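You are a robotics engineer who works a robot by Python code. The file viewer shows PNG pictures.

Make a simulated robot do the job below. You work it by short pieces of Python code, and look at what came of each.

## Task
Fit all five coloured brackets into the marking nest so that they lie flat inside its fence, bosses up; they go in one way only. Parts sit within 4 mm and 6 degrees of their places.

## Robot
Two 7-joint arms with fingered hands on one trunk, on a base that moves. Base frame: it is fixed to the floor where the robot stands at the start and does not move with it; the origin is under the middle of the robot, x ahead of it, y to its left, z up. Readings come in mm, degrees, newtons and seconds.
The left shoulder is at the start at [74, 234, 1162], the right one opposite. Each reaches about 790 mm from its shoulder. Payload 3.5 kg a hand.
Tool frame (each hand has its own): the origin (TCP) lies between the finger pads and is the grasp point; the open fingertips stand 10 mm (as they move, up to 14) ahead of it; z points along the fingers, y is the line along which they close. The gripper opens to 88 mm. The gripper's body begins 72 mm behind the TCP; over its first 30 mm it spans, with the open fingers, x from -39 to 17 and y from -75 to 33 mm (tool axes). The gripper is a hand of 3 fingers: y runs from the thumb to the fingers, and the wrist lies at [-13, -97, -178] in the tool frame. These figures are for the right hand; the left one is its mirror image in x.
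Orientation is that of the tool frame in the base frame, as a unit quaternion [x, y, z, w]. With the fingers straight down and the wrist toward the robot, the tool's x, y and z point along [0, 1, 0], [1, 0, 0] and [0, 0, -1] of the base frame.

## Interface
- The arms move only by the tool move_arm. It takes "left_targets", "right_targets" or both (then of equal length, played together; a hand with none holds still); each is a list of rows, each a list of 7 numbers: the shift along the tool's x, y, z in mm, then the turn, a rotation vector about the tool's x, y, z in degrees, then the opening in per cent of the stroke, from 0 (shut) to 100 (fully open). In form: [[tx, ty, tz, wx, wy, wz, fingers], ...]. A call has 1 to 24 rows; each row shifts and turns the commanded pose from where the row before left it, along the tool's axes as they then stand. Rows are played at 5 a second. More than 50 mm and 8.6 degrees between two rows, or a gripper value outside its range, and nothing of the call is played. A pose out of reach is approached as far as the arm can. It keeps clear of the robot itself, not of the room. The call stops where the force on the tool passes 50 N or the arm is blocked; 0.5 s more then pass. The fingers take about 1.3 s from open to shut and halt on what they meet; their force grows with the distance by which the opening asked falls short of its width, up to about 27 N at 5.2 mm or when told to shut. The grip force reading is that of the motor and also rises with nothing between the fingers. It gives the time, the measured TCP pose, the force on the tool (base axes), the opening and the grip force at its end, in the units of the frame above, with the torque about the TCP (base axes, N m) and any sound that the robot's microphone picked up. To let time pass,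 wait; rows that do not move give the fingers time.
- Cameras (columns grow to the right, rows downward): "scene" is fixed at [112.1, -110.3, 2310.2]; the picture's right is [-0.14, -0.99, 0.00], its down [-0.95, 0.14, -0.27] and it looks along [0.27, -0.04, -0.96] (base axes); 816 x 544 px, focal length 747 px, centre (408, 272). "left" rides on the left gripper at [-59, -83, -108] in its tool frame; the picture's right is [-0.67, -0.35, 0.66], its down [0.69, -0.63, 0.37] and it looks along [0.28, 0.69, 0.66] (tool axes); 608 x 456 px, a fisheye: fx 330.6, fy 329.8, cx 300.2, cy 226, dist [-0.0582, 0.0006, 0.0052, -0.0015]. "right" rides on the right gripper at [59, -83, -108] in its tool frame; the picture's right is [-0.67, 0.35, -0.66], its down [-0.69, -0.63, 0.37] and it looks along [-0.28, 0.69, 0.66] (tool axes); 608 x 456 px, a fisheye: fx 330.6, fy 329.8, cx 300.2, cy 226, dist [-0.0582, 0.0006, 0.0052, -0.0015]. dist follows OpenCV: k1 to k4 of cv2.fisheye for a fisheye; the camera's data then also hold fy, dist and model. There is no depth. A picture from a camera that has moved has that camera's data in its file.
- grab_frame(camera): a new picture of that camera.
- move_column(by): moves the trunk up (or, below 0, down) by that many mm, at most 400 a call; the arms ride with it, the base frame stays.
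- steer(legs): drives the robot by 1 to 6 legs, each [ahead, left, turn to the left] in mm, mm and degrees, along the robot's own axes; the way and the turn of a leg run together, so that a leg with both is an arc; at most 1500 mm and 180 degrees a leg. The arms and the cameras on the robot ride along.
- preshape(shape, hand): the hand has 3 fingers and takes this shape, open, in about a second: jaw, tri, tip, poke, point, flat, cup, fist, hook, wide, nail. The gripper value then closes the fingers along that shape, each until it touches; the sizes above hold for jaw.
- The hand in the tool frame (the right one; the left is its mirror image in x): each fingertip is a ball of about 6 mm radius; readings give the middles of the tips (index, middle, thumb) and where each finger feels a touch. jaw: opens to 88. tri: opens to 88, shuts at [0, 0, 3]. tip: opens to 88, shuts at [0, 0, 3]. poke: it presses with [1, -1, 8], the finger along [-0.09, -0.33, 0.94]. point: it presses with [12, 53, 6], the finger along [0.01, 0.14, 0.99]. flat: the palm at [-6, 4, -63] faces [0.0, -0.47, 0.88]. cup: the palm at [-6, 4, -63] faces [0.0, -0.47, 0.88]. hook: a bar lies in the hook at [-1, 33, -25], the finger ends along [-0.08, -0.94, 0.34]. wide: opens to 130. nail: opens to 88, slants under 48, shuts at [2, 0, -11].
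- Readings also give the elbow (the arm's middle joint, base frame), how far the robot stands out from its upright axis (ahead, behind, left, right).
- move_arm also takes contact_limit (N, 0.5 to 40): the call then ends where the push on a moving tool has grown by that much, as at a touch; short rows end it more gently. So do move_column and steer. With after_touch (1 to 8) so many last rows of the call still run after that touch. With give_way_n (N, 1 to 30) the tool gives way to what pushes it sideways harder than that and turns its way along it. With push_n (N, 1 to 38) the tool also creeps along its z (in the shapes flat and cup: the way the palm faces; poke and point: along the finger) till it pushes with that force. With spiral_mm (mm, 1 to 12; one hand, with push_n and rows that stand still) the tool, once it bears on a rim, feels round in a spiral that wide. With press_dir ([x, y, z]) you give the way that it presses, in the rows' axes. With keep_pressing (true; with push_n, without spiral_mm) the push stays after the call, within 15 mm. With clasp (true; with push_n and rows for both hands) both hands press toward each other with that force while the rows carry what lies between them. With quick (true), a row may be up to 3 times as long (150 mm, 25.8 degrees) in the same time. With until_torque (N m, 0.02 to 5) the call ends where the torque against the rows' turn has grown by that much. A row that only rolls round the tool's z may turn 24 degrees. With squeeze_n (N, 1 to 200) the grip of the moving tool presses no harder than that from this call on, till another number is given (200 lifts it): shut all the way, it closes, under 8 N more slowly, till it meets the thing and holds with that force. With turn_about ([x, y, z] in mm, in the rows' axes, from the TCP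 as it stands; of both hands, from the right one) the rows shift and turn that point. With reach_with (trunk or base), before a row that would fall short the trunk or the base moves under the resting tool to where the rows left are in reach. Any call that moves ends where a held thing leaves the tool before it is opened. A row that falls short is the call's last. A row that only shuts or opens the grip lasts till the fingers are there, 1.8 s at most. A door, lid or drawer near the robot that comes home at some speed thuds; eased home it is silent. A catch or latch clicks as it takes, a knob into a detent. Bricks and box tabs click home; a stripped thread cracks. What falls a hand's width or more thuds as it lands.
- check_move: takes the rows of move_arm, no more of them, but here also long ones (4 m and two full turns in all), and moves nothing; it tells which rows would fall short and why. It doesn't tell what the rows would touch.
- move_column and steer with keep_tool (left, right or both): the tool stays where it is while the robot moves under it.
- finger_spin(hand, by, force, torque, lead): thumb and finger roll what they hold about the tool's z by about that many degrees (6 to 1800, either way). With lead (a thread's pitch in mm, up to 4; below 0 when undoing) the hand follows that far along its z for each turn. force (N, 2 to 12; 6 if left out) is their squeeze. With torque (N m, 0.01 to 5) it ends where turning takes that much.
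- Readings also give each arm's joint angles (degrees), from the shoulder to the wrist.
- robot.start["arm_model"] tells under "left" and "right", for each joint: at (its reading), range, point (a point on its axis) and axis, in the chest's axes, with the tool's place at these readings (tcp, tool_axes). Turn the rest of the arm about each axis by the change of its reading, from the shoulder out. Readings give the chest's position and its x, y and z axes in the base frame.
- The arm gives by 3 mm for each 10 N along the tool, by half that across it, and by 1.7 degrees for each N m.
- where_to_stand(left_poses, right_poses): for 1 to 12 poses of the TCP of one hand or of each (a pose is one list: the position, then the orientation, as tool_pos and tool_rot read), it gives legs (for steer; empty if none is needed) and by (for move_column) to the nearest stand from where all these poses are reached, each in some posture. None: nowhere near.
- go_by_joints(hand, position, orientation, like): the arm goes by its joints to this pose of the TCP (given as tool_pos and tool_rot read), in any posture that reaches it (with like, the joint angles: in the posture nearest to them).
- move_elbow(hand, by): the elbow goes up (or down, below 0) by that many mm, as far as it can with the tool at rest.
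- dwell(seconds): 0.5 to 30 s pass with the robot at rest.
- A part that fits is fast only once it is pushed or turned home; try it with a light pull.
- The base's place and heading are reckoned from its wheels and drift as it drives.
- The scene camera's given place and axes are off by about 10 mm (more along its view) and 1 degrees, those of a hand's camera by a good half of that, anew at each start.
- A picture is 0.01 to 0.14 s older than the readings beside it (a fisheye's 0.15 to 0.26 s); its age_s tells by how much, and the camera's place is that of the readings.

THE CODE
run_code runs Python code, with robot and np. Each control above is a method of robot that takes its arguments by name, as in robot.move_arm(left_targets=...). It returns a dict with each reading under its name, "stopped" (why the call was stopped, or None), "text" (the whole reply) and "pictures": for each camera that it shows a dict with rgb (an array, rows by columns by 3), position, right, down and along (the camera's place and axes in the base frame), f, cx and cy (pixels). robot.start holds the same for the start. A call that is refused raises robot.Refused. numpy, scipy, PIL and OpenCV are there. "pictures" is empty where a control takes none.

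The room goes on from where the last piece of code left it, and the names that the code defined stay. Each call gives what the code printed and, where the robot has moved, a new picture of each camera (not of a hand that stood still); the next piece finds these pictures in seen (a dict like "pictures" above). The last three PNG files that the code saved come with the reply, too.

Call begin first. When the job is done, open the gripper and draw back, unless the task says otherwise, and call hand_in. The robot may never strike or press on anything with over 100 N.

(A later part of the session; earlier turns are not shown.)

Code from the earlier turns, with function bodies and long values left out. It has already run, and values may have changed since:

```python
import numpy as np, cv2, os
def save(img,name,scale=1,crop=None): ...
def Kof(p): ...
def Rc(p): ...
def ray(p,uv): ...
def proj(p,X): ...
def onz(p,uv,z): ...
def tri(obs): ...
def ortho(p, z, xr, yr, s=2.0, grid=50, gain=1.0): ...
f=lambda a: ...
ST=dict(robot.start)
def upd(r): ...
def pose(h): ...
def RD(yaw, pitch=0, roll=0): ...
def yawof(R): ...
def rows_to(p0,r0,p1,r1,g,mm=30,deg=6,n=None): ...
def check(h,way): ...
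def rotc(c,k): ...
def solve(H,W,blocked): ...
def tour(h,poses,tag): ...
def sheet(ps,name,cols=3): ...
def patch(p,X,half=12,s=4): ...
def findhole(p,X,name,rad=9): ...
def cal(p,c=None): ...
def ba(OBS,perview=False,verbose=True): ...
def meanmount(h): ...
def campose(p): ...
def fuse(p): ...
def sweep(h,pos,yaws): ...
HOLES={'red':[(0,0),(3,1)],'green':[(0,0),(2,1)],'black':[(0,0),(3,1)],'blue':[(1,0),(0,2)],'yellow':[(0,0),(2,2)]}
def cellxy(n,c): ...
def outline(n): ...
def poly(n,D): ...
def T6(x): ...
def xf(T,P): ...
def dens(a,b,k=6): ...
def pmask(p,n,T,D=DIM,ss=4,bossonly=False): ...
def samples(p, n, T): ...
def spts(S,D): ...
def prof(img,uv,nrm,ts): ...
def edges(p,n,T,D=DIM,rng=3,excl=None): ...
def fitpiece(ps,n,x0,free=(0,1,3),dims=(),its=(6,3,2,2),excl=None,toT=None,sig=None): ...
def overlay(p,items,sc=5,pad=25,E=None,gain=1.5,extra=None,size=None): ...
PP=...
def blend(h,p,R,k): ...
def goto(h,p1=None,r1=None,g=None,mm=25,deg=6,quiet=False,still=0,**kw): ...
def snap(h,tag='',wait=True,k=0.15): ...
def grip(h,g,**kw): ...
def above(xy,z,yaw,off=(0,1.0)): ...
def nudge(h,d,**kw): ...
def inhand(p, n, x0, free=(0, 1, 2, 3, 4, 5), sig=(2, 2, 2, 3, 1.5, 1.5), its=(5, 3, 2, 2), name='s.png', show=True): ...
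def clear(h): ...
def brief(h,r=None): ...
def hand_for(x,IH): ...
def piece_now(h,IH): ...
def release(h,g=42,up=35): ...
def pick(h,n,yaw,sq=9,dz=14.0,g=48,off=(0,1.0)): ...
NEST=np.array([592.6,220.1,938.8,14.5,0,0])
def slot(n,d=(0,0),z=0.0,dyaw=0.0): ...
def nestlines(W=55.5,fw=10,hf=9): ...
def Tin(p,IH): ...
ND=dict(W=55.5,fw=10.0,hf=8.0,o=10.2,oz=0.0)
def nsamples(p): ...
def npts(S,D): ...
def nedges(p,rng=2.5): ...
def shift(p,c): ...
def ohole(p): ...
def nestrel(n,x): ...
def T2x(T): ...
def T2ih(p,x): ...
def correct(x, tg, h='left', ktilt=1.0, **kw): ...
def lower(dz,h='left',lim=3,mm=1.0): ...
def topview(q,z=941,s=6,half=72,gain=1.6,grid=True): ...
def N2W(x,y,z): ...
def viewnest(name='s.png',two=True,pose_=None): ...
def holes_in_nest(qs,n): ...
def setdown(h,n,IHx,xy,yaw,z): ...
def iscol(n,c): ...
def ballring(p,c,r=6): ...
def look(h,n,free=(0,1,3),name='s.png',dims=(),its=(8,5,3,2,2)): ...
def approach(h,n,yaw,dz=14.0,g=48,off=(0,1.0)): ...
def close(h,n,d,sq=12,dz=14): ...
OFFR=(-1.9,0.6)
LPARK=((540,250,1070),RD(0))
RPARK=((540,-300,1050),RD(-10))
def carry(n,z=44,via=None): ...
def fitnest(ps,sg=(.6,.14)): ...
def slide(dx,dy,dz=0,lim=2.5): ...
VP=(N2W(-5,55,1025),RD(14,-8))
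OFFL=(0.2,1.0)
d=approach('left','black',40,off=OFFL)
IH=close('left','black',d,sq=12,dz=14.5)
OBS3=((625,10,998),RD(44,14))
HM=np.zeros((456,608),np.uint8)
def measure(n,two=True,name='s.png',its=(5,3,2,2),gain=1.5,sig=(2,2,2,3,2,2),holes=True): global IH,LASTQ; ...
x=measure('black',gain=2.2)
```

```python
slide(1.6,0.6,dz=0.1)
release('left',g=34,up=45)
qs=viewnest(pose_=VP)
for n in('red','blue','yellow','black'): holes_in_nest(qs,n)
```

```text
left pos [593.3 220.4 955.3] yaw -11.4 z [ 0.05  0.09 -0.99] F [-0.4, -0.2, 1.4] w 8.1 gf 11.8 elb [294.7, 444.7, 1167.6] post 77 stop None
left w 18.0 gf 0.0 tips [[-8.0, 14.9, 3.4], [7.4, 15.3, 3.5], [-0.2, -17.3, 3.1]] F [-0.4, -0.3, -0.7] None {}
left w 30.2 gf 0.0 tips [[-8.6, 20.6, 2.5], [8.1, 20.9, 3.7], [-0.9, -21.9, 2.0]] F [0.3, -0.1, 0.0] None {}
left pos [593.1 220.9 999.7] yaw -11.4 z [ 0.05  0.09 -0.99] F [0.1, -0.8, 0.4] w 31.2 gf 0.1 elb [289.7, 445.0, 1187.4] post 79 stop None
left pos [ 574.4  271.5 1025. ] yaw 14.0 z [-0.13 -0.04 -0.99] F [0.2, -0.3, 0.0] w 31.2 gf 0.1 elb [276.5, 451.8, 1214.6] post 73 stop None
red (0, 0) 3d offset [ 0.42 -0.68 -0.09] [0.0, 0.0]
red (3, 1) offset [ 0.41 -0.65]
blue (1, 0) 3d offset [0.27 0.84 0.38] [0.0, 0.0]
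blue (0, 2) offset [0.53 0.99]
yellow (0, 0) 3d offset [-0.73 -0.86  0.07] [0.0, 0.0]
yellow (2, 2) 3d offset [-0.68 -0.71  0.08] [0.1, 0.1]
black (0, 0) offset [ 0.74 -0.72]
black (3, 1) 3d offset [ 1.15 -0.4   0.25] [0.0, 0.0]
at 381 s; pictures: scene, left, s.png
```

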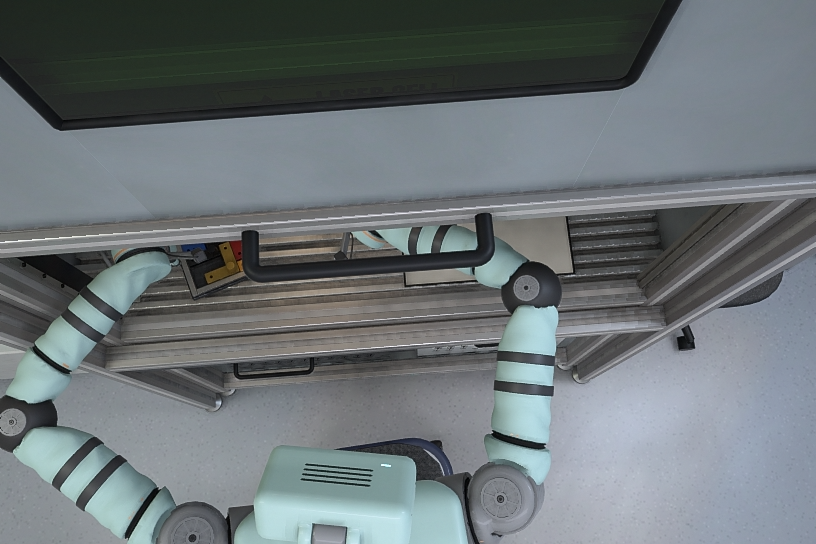

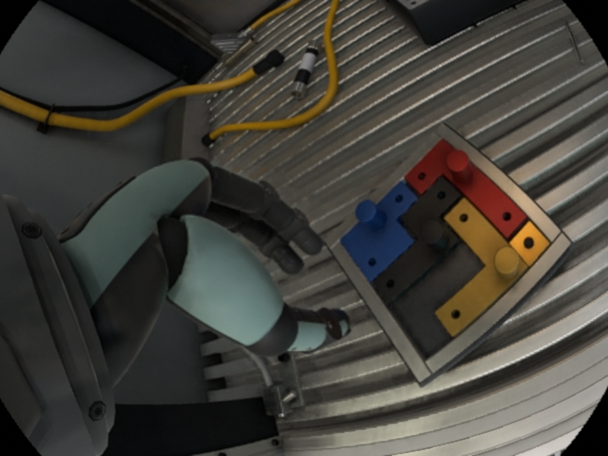

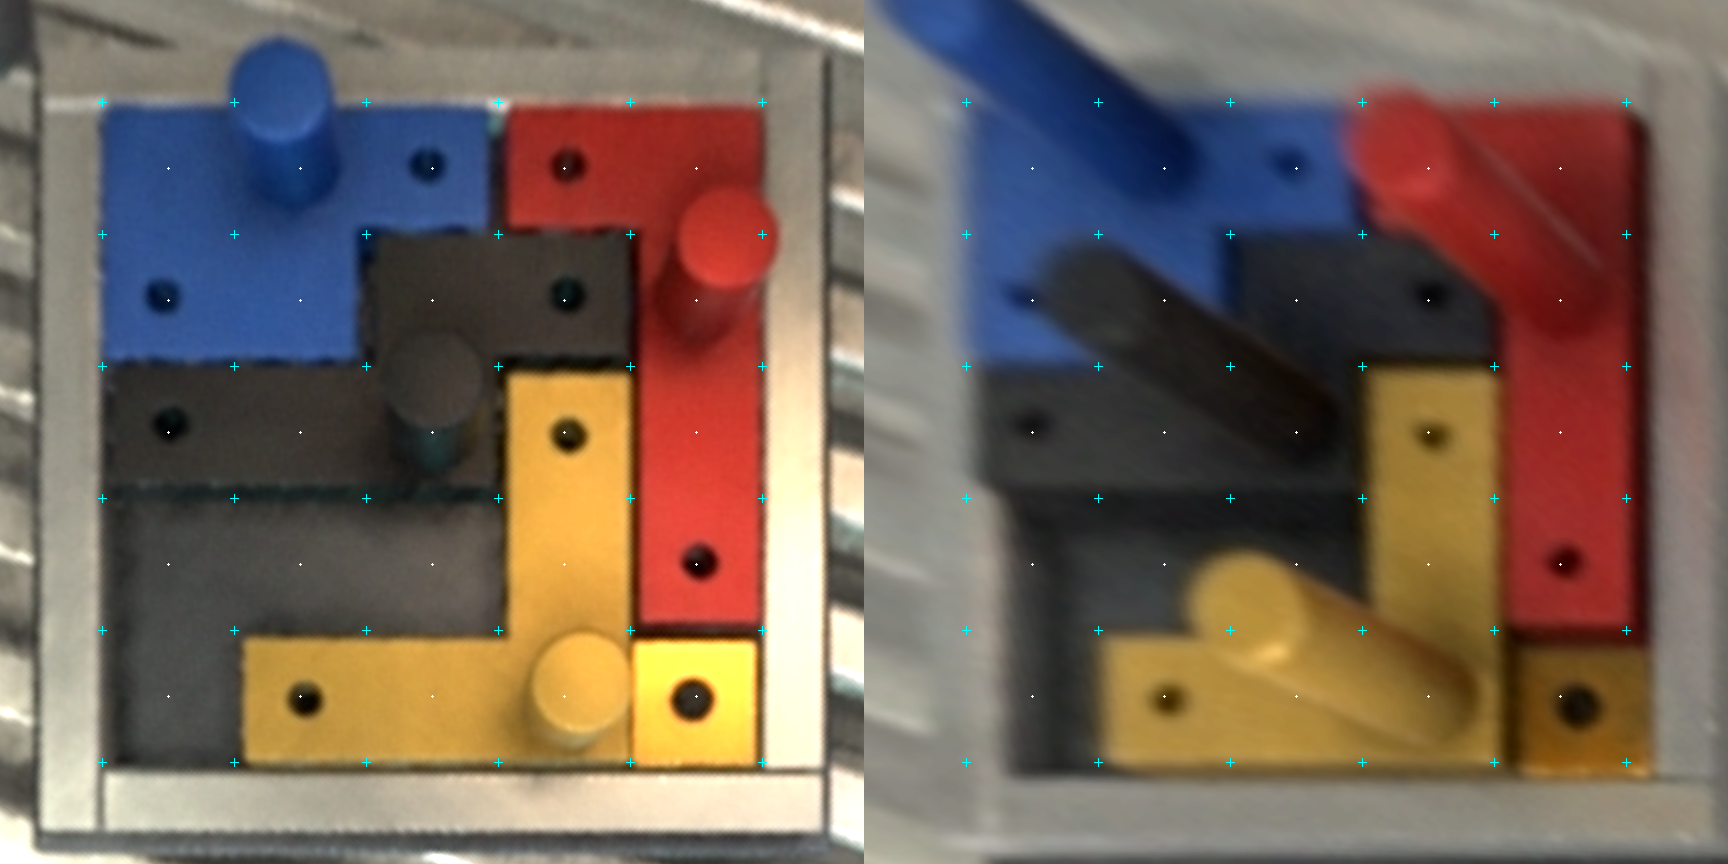

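```python
LAND=[('orange',(-44,-44,ND['oz'])),('red',(-21.6,-44.75,2.3)),('red',(44.45,-22.7,2.3)),('blue',(44.6,0.9,2.3)),('blue',(22.55,44.95,2.3)),('yellow',(-44.75,21.15,2.3)),('yellow',(-0.7,-22.72,2.3))]
goto('left',*LPARK)
PP['green']=np.array([615.6,-168.5,935,13.1,0,0])
goto('right',(610,-140,1010),RD(25))
d=approach('right','green',23,off=OFFR,g=44)
```

```text
left pos [ 540.   249.7 1070.6] yaw 0.2 z [ 0.  0. -1.] F [0.0, 0.2, -0.1] w 31.2 gf 0.0 elb [243.7, 473.7, 1228.2] post 94 stop None
right pos [ 610.7 -139.1 1009.9] yaw 25.1 z [-0.    0.01 -1.  ] F [0.3, -0.9, 0.0] w 38.6 gf 0.0 elb [319.1, -386.2, 1251.2] post 200 stop None
right pos [ 613.3 -167.3  975.8] yaw 23.2 z [-0.  0. -1.] F [-0.5, 0.5, -1.2] w 38.6 gf 0.0 elb [316.1, -400.2, 1236.3] post 187 stop None
green [ 616.34 -169.17  935.     11.44] 113 0.35 {} in tool [-2.6   2.17 40.98]
right pos [ 616.3 -168.7  948.9] yaw 22.8 z [ 0.  0. -1.] F [1.0, -0.2, 0.2] w 38.6 gf 0.0 elb [323.1, -397.2, 1222.2] post 188 stop None
right w 28.9 gf 0.0 tips [[7.5, 20.5, 2.4], [-7.8, 20.1, 3.4], [0.0, -20.0, 1.8]] F [0.2, -0.1, -0.8] None {}
green [ 617.36 -170.8   935.      9.7 ] 93 0.92 {} in tool [-2.65  0.75 13.83]
offset [-0.75  0.15  0.  ]
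at 389 s; pictures: scene, right, left, s.png, a.png
```

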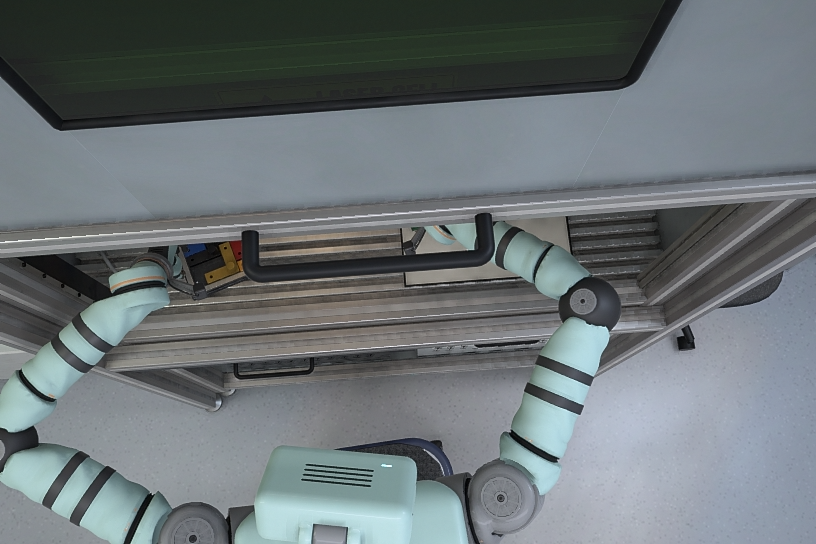

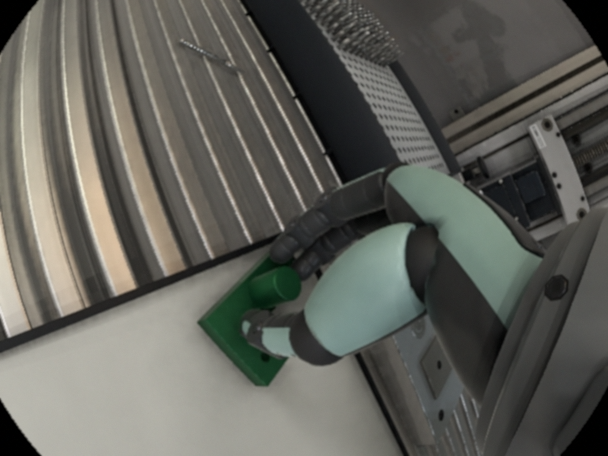

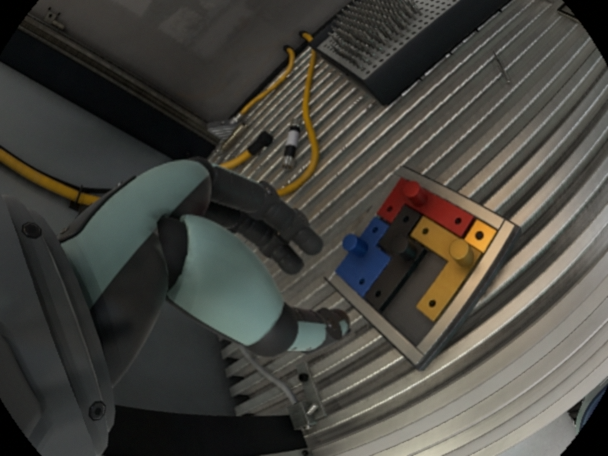

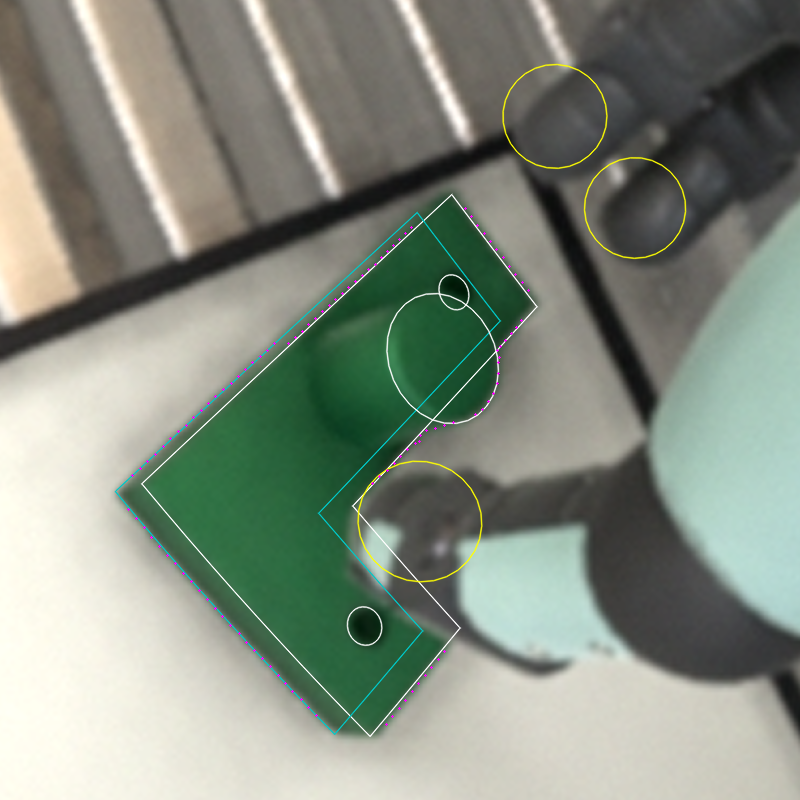

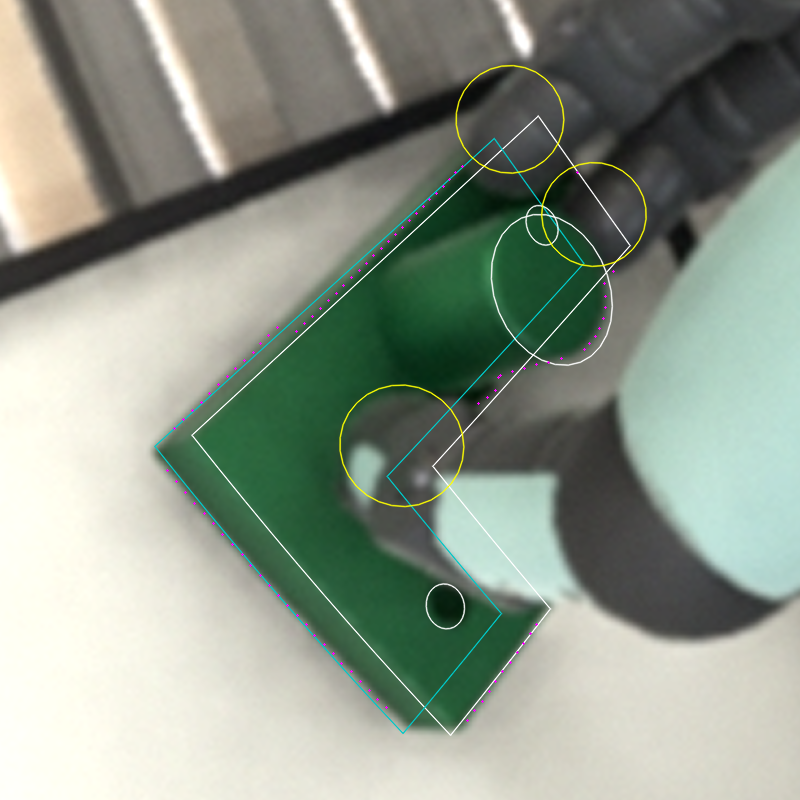

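```python
PP['green'][3]=12.5
IHR=close('right','green',np.array([0.,0,0]),sq=12)
ok=abs(IHR[1]+2.4)<2 and ST['right_gripper_width']>7
print(ok)
if ok:
    goto('right',*hand_for([548,15,962,-56],IHR),mm=15,deg=4)
    p=snap('right'); IHR=inhand(p,'green',IHR,name='b.png')
    setdown('right','green',IHR,(548,15),-56,929.3)
    release('right',g=45,up=50)
    goto('right',*RPARK)
    goto('left',(550,35,1020),RD(50),g=48)
    d=approach('left','green',53,off=OFFL)
```

```text
right w 18.7 gf 0.1 tips [[7.4, 15.2, 2.8], [-8.1, 14.6, 3.2], [-0.2, -13.5, 1.9]] F [0.7, 0.0, 0.2] None {}
right w 9.0 gf 11.9 tips [[7.5, 8.7, 4.1], [-8.2, 9.8, 3.0], [-0.5, -11.4, 3.0]] F [-0.8, 0.4, 0.2] None {'right_touch': [[5.1, 5.3, 3.3], [-5.3, 5.8, 4.8], [-0.2, -7.3, 2.0]]}
[[7.5, 8.7, 4.1], [-8.2, 9.8, 3.0], [-0.5, -11.4, 3.0]] [[6.8, 6.9, 4.6], [-4.4, 7.7, 4.5], [-0.5, -6.6, 1.8]] 11.8
right pos [ 616.4 -167.9  974.3] yaw 22.8 z [ 0.  0. -1.] F [0.9, 0.9, -1.8] w 7.5 gf 12.4 elb [317.6, -397.5, 1235.6] post 189 stop None
[[7.5, 8.7, 4.1], [-7.3, 7.5, 2.9], [-0.5, -11.4, 3.0]] [[6.4, 6.9, 2.9], [-5.2, 6.5, 3.5], [0.4, -7.2, 1.9]]
in hand green [ -0.86  -0.61 -12.54  -8.27  -0.41   3.49] 98 0.13
True
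right pos [548.8  15.8 973.1] yaw -47.6 z [ 0.04 -0.05 -1.  ] F [0.0, 0.4, -0.4] w 8.0 gf 11.9 elb [353.5, -156.9, 1255.6] post 422 stop None
in hand green [ -0.69  -2.09 -13.56 -12.09  -5.79   1.48] 96 0.4
right pos [548.2  16.9 948.6] yaw -44.1 z [ 0.1   0.04 -0.99] F [1.1, 0.3, -1.1] w 8.0 gf 11.9 elb [363.9, -182.5, 1242.8] post 396 stop None
  ! off by 2.8 mm 0.3 deg stopped in row 8 (right hand): the force on the tool changed by as much as was asked; the commanded pose now lies on the row's line, as far along as the tool got
right pos [548.6  16.8 941.6] yaw -44.1 z [ 0.09  0.04 -0.99] F [-0.7, -1.0, 0.4] w 8.1 gf 12.0 elb [364.1, -176.8, 1241.0] post 401 stop stopped in row 8 (right hand): the force on the tool changed by as much as was asked; the commanded pose now lies on the row's line, as far along as the tool got
   went down 7.3
set at [547.92  15.28 927.88 -56.02]
right w 19.4 gf 0.0 tips [[7.7, 16.3, 3.5], [-6.5, 14.8, 3.0], [-0.6, -16.1, 3.1]] F [-0.1, 0.4, -0.7] None {}
right w 38.3 gf 0.1 tips [[7.9, 25.8, 4.4], [-7.3, 26.3, 2.8], [0.4, -26.5, 3.4]] F [0.2, -0.1, 0.9] None {}
right pos [548.4  16.4 992.5] yaw -44.1 z [ 0.1   0.04 -0.99] F [0.4, 1.2, 0.8] w 38.2 gf 0.0 elb [355.9, -182.7, 1270.3] post 396 stop None
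right pos [ 538.9 -301.3 1050.6] yaw -10.0 z [ 0.  0. -1.] F [0.1, 0.8, 0.0] w 38.2 gf 0.0 elb [215.4, -470.7, 1287.7] post 177 stop None
left pos [ 551.2   34.9 1020.6] yaw 50.1 z [ 0. -0. -1.] F [0.2, -0.1, -0.7] w 41.7 gf 0.2 elb [361.4, 230.6, 1264.2] post 198 stop None
left pos [548.3  13.2 972.4] yaw 52.9 z [ 0.  0. -1.] F [0.3, -0.4, -0.1] w 41.7 gf 0.1 elb [367.3, 200.2, 1233.7] post 224 stop None
green [550.37  16.81 929.3  -51.32] 102 0.38 {} in tool [-1.09  4.93 43.14]
left pos [550.7  15.9 944.9] yaw 52.9 z [ 0. -0. -1.] F [-0.1, 0.8, -0.3] w 41.7 gf 0.1 elb [371.9, 197.9, 1214.2] post 224 stop None
left w 26.5 gf 0.0 tips [[-7.3, 17.9, 2.4], [7.3, 15.3, 2.0], [-1.3, -12.3, -0.2]] F [-0.5, -0.4, 0.7] None {}
green [552.66  18.72 929.3  -48.15] 94 0.42 {} in tool [ 0.48  4.72 14.94]
offset [0.28 3.72 0.  ]
at 418 s; pictures: scene, right, left, b.png, s.png, a.png
```

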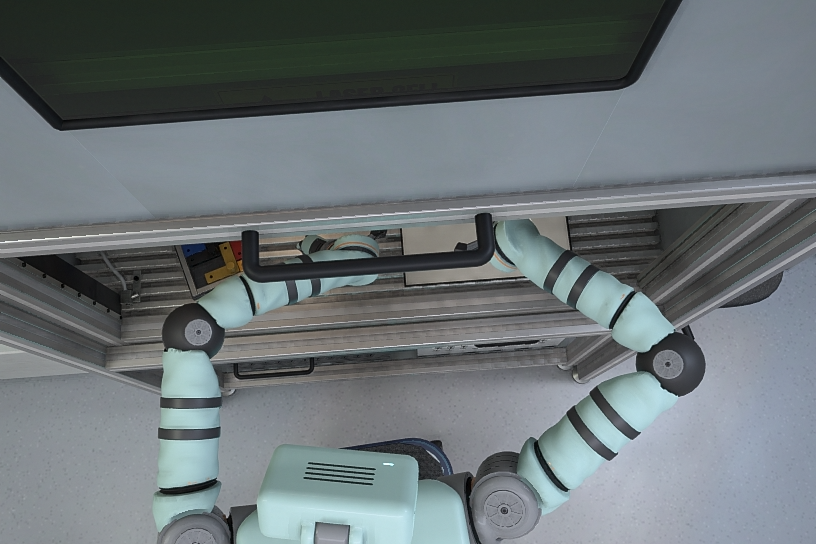

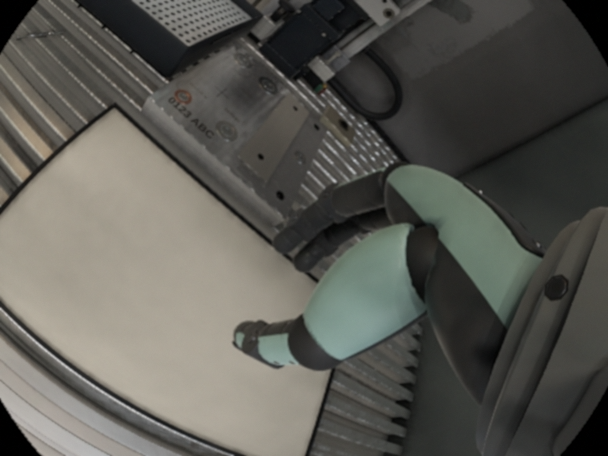

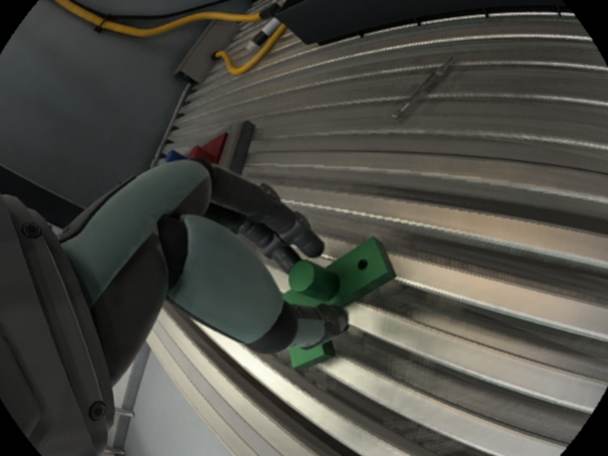

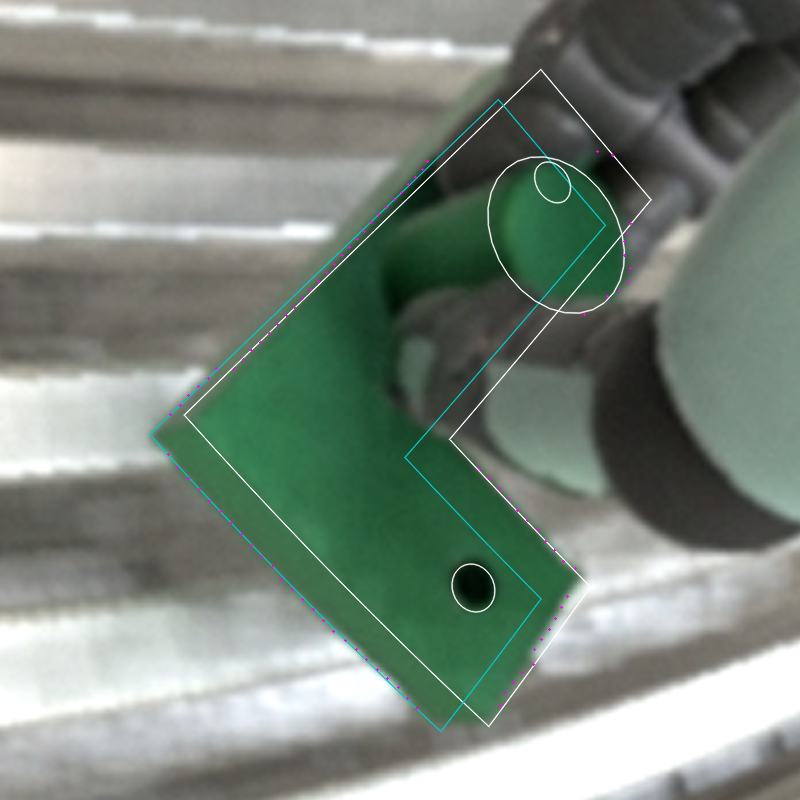

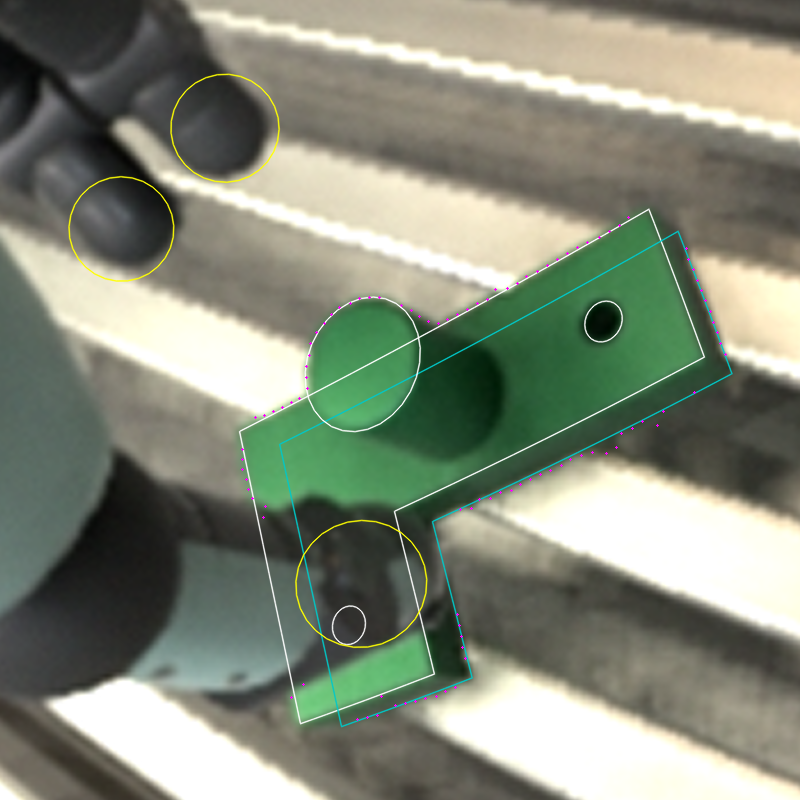

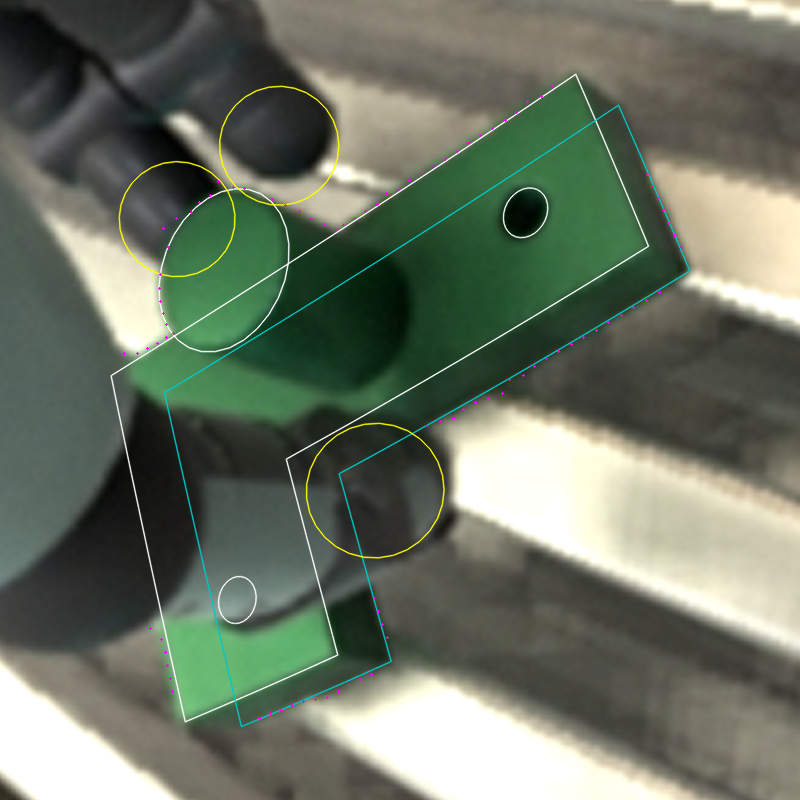

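```python
IH=close('left','green',d,sq=12,dz=15)
carry('green',z=44)
goto('right',(600,-80,1040),RD(25,5))
goto('right',(625,0,998),RD(44,14),mm=15,deg=5)
x=measure('green')
```

```text
left w 18.0 gf 0.0 tips [[-7.6, 15.5, 2.6], [7.2, 14.5, 3.7], [-0.7, -15.0, 1.7]] F [-0.3, -0.5, 0.3] None {}
left w 9.5 gf 12.1 tips [[-7.1, 9.5, 2.1], [7.4, 10.3, 2.2], [-0.7, -10.5, 2.5]] F [-0.6, -0.2, 1.1] None {'left_touch': [[-5.3, 5.9, 2.8], [5.2, 5.8, 2.7], [0.1, -6.6, 1.8]]}
[[-8.1, 7.7, 3.0], [7.9, 10.1, 2.9], [-0.7, -10.5, 2.5]] [[-4.6, 5.6, 2.7], [5.7, 7.9, 3.0], [-0.2, -6.5, 2.0]] 12.0
left pos [552.2  19.5 968.4] yaw 52.9 z [ 0.  0. -1.] F [0.4, 0.2, 0.5] w 8.5 gf 11.8 elb [370.0, 206.0, 1230.6] post 217 stop None
[[-8.1, 7.7, 3.0], [7.9, 10.1, 2.9], [-0.7, -10.5, 2.5]] [[-4.1, 6.1, 2.9], [5.8, 7.7, 2.7], [0.2, -7.0, 1.8]]
in hand green [  1.2    0.24 -13.42 -96.84  -0.07  -0.11] 110 0.29
hand yaw at nest 21.139802567238874
left pos [551.3  19.2 996.7] yaw 52.9 z [ 0.  0. -1.] F [-0.5, -0.5, -0.6] w 8.5 gf 11.8 elb [365.7, 205.4, 1248.2] post 219 stop None
left pos [563.3 235.1 996. ] yaw 21.3 z [-0.  0. -1.] F [0.0, 0.5, -0.1] w 9.2 gf 8.3 elb [291.9, 437.5, 1214.2] post 90 stop None
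right pos [ 600.1  -81.8 1039.7] yaw 24.7 z [ 0.08  0.03 -1.  ] F [0.5, 0.2, -0.6] w 38.2 gf 0.1 elb [325.3, -360.8, 1273.7] post 223 stop None
right pos [626.   -0.8 999.5] yaw 43.8 z [ 0.17  0.16 -0.97] F [-1.4, -0.1, -0.1] w 38.2 gf 0.2 elb [357.9, -321.9, 1220.1] post 257 stop None
rel [-1.35 -0.67 42.71  3.84  0.72 -1.8 ] IH [  0.83  -0.18 -14.25 -93.17   1.03  -1.84] 160 0.23 camfix [-0.48  0.1   0.36 -0.44  0.2   0.08]
   hole (0, 0) left seen minus model [0.45 0.85]
   hole (0, 0) right seen minus model [0.9  1.98]
   hole (2, 1) left seen minus model [0.39 0.51]
at 433 s; pictures: scene, right, left, b.png, s.png
```

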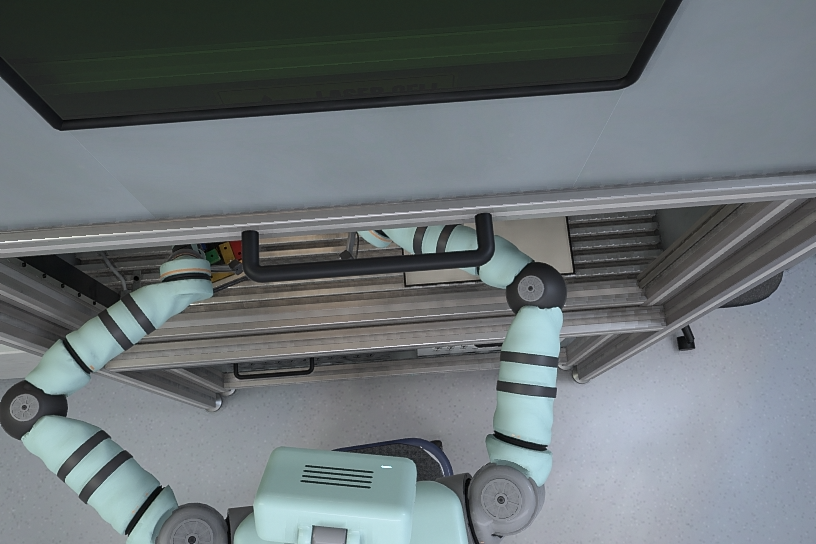

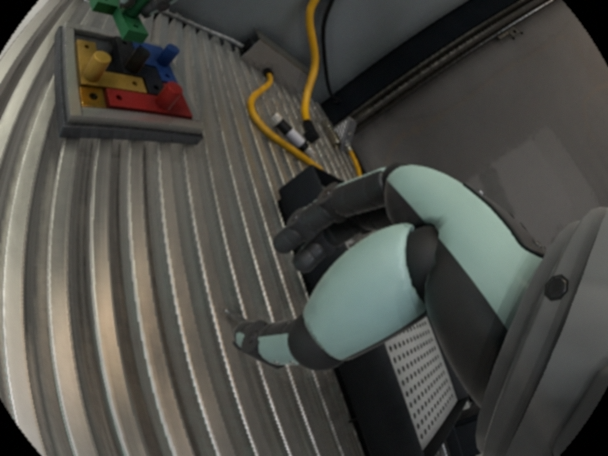

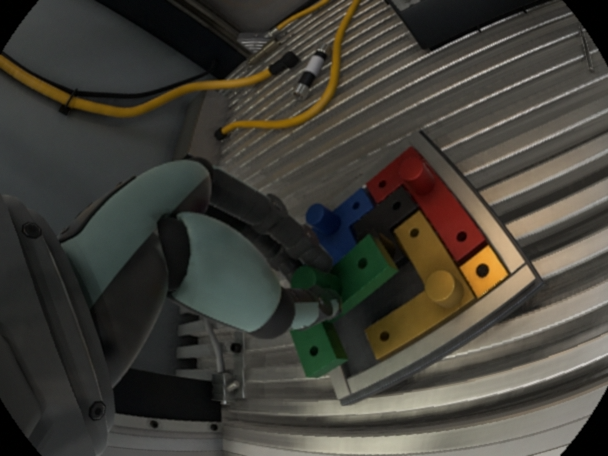

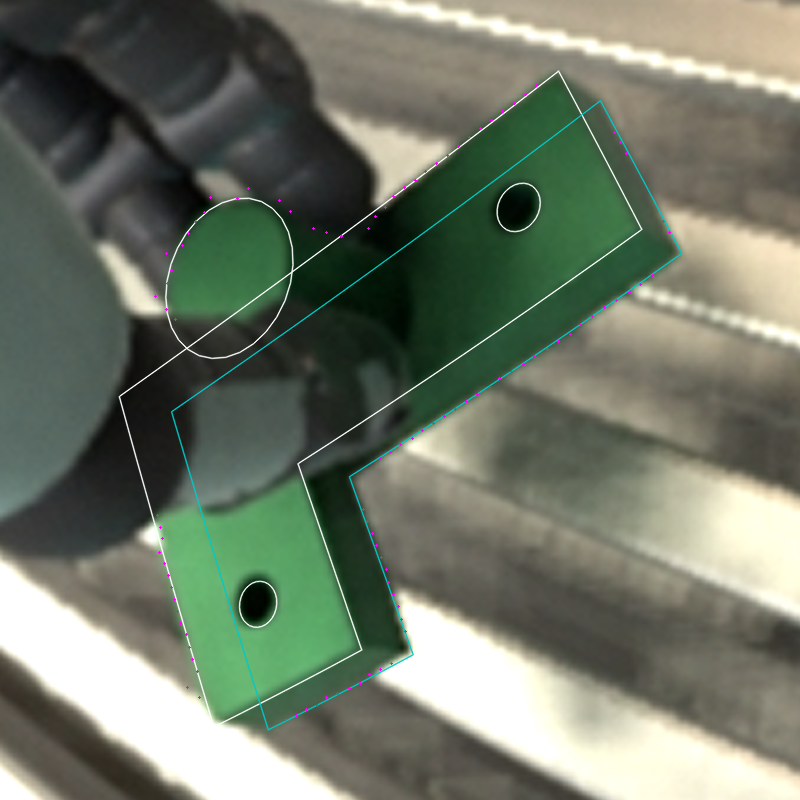

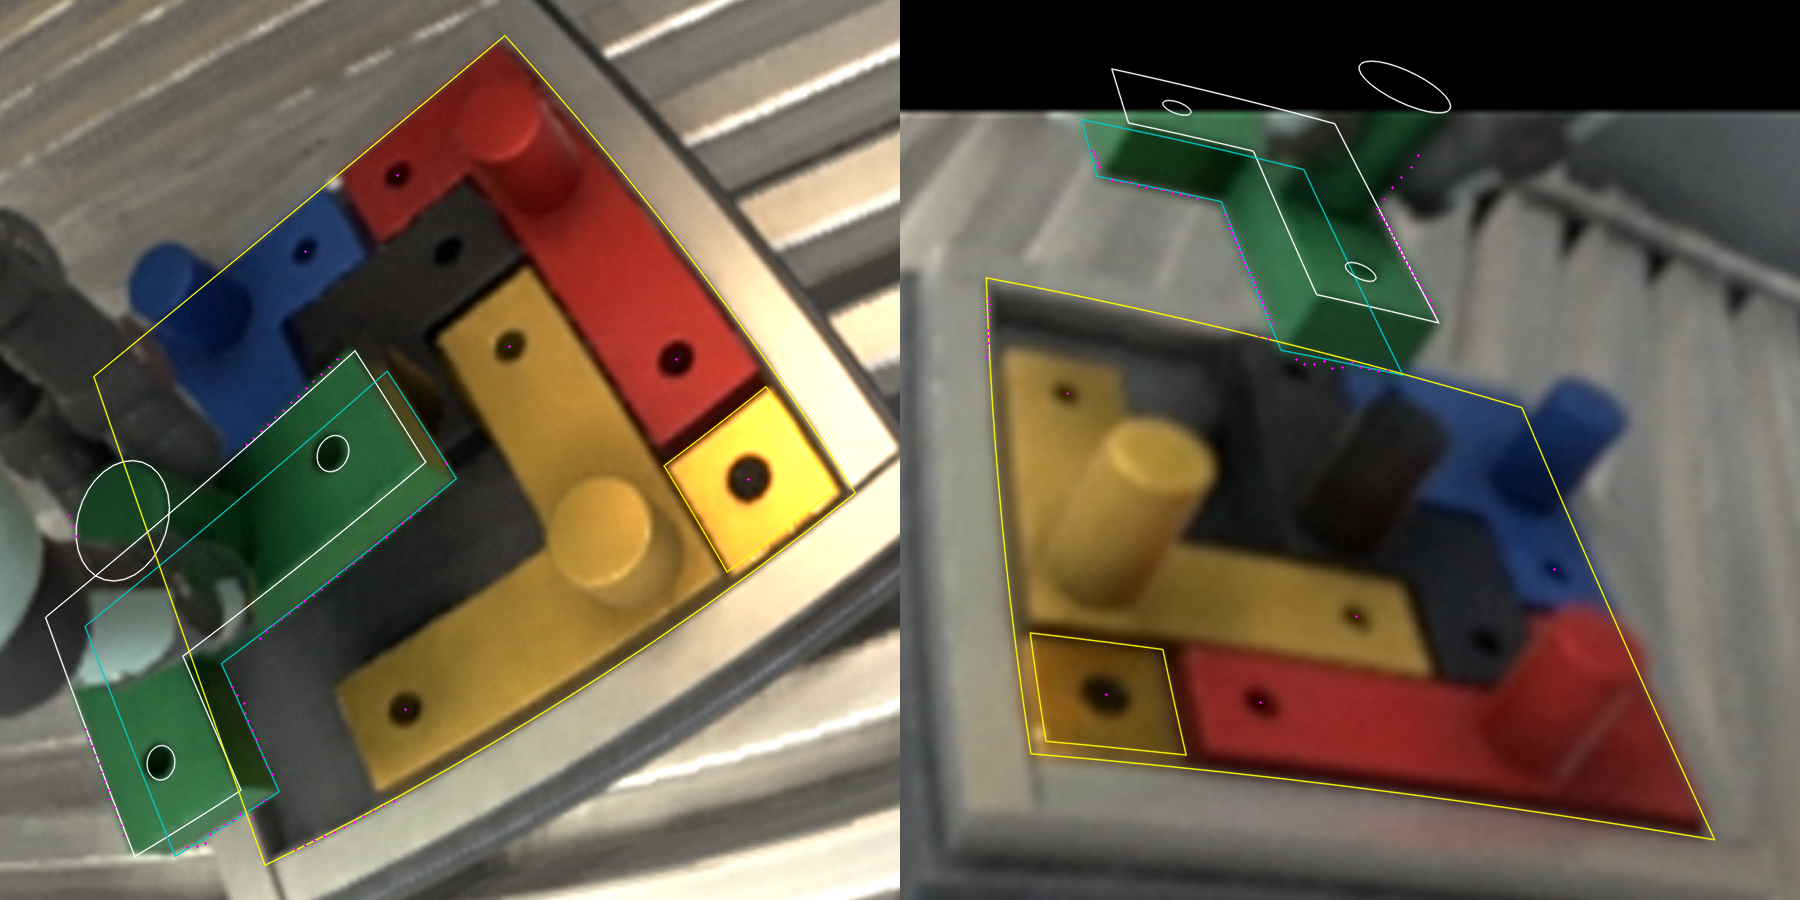

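```python
TG=(0.8,-0.7)
correct(x,slot('green',d=(0.3,-0.7),z=28),mm=5,deg=1,contact_limit=3.5)
x=measure('green',name='a.png')
correct(x,slot('green',d=TG,z=15),ktilt=0.7,mm=3,deg=1,contact_limit=3)
x=measure('green')
```

```text
left pos [566.9 236.1 980.8] yaw 17.3 z [-0.02  0.03 -1.  ] F [-0.4, 0.5, 0.0] w 6.7 gf 8.9 elb [292.9, 436.2, 1204.6] post 88 stop None
rel [ 1.22 -0.12 27.38 -0.12 -1.02  2.1 ] IH [  0.72  -0.   -14.45 -93.25  -0.11   0.4 ] 196 0.29 camfix [ 0.67 -0.08 -0.24 -0.27  0.29  0.09]
   hole (0, 0) left seen minus model [0.6 1.1]
   hole (0, 0) right seen minus model [1.1  2.28]
   hole (2, 1) left seen minus model [0.37 0.47]
   hole (2, 1) right seen minus model [0.65 0.31]
left pos [566.7 235.2 969.6] yaw 17.4 z [-0.  0. -1.] F [-0.6, 0.6, -0.6] w 6.7 gf 8.4 elb [294.5, 441.9, 1197.1] post 85 stop None
rel [ 1.71  0.91 13.81  2.23 -0.43  0.95] IH [  2.41   2.78 -16.31 -90.81  -0.15   0.83] 158 0.28 camfix [-0.33 -0.79 -0.96 -0.18  0.41 -0.04]
   hole (0, 0) left seen minus model [-0.69 -1.13]
   hole (0, 0) right seen minus model [0.21 2.34]
   hole (2, 1) left seen minus model [ 0.57 -0.3 ]
   hole (2, 1) right seen minus model [1.15 1.31]
at 438 s; pictures: scene, left, a.png, s.png
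```

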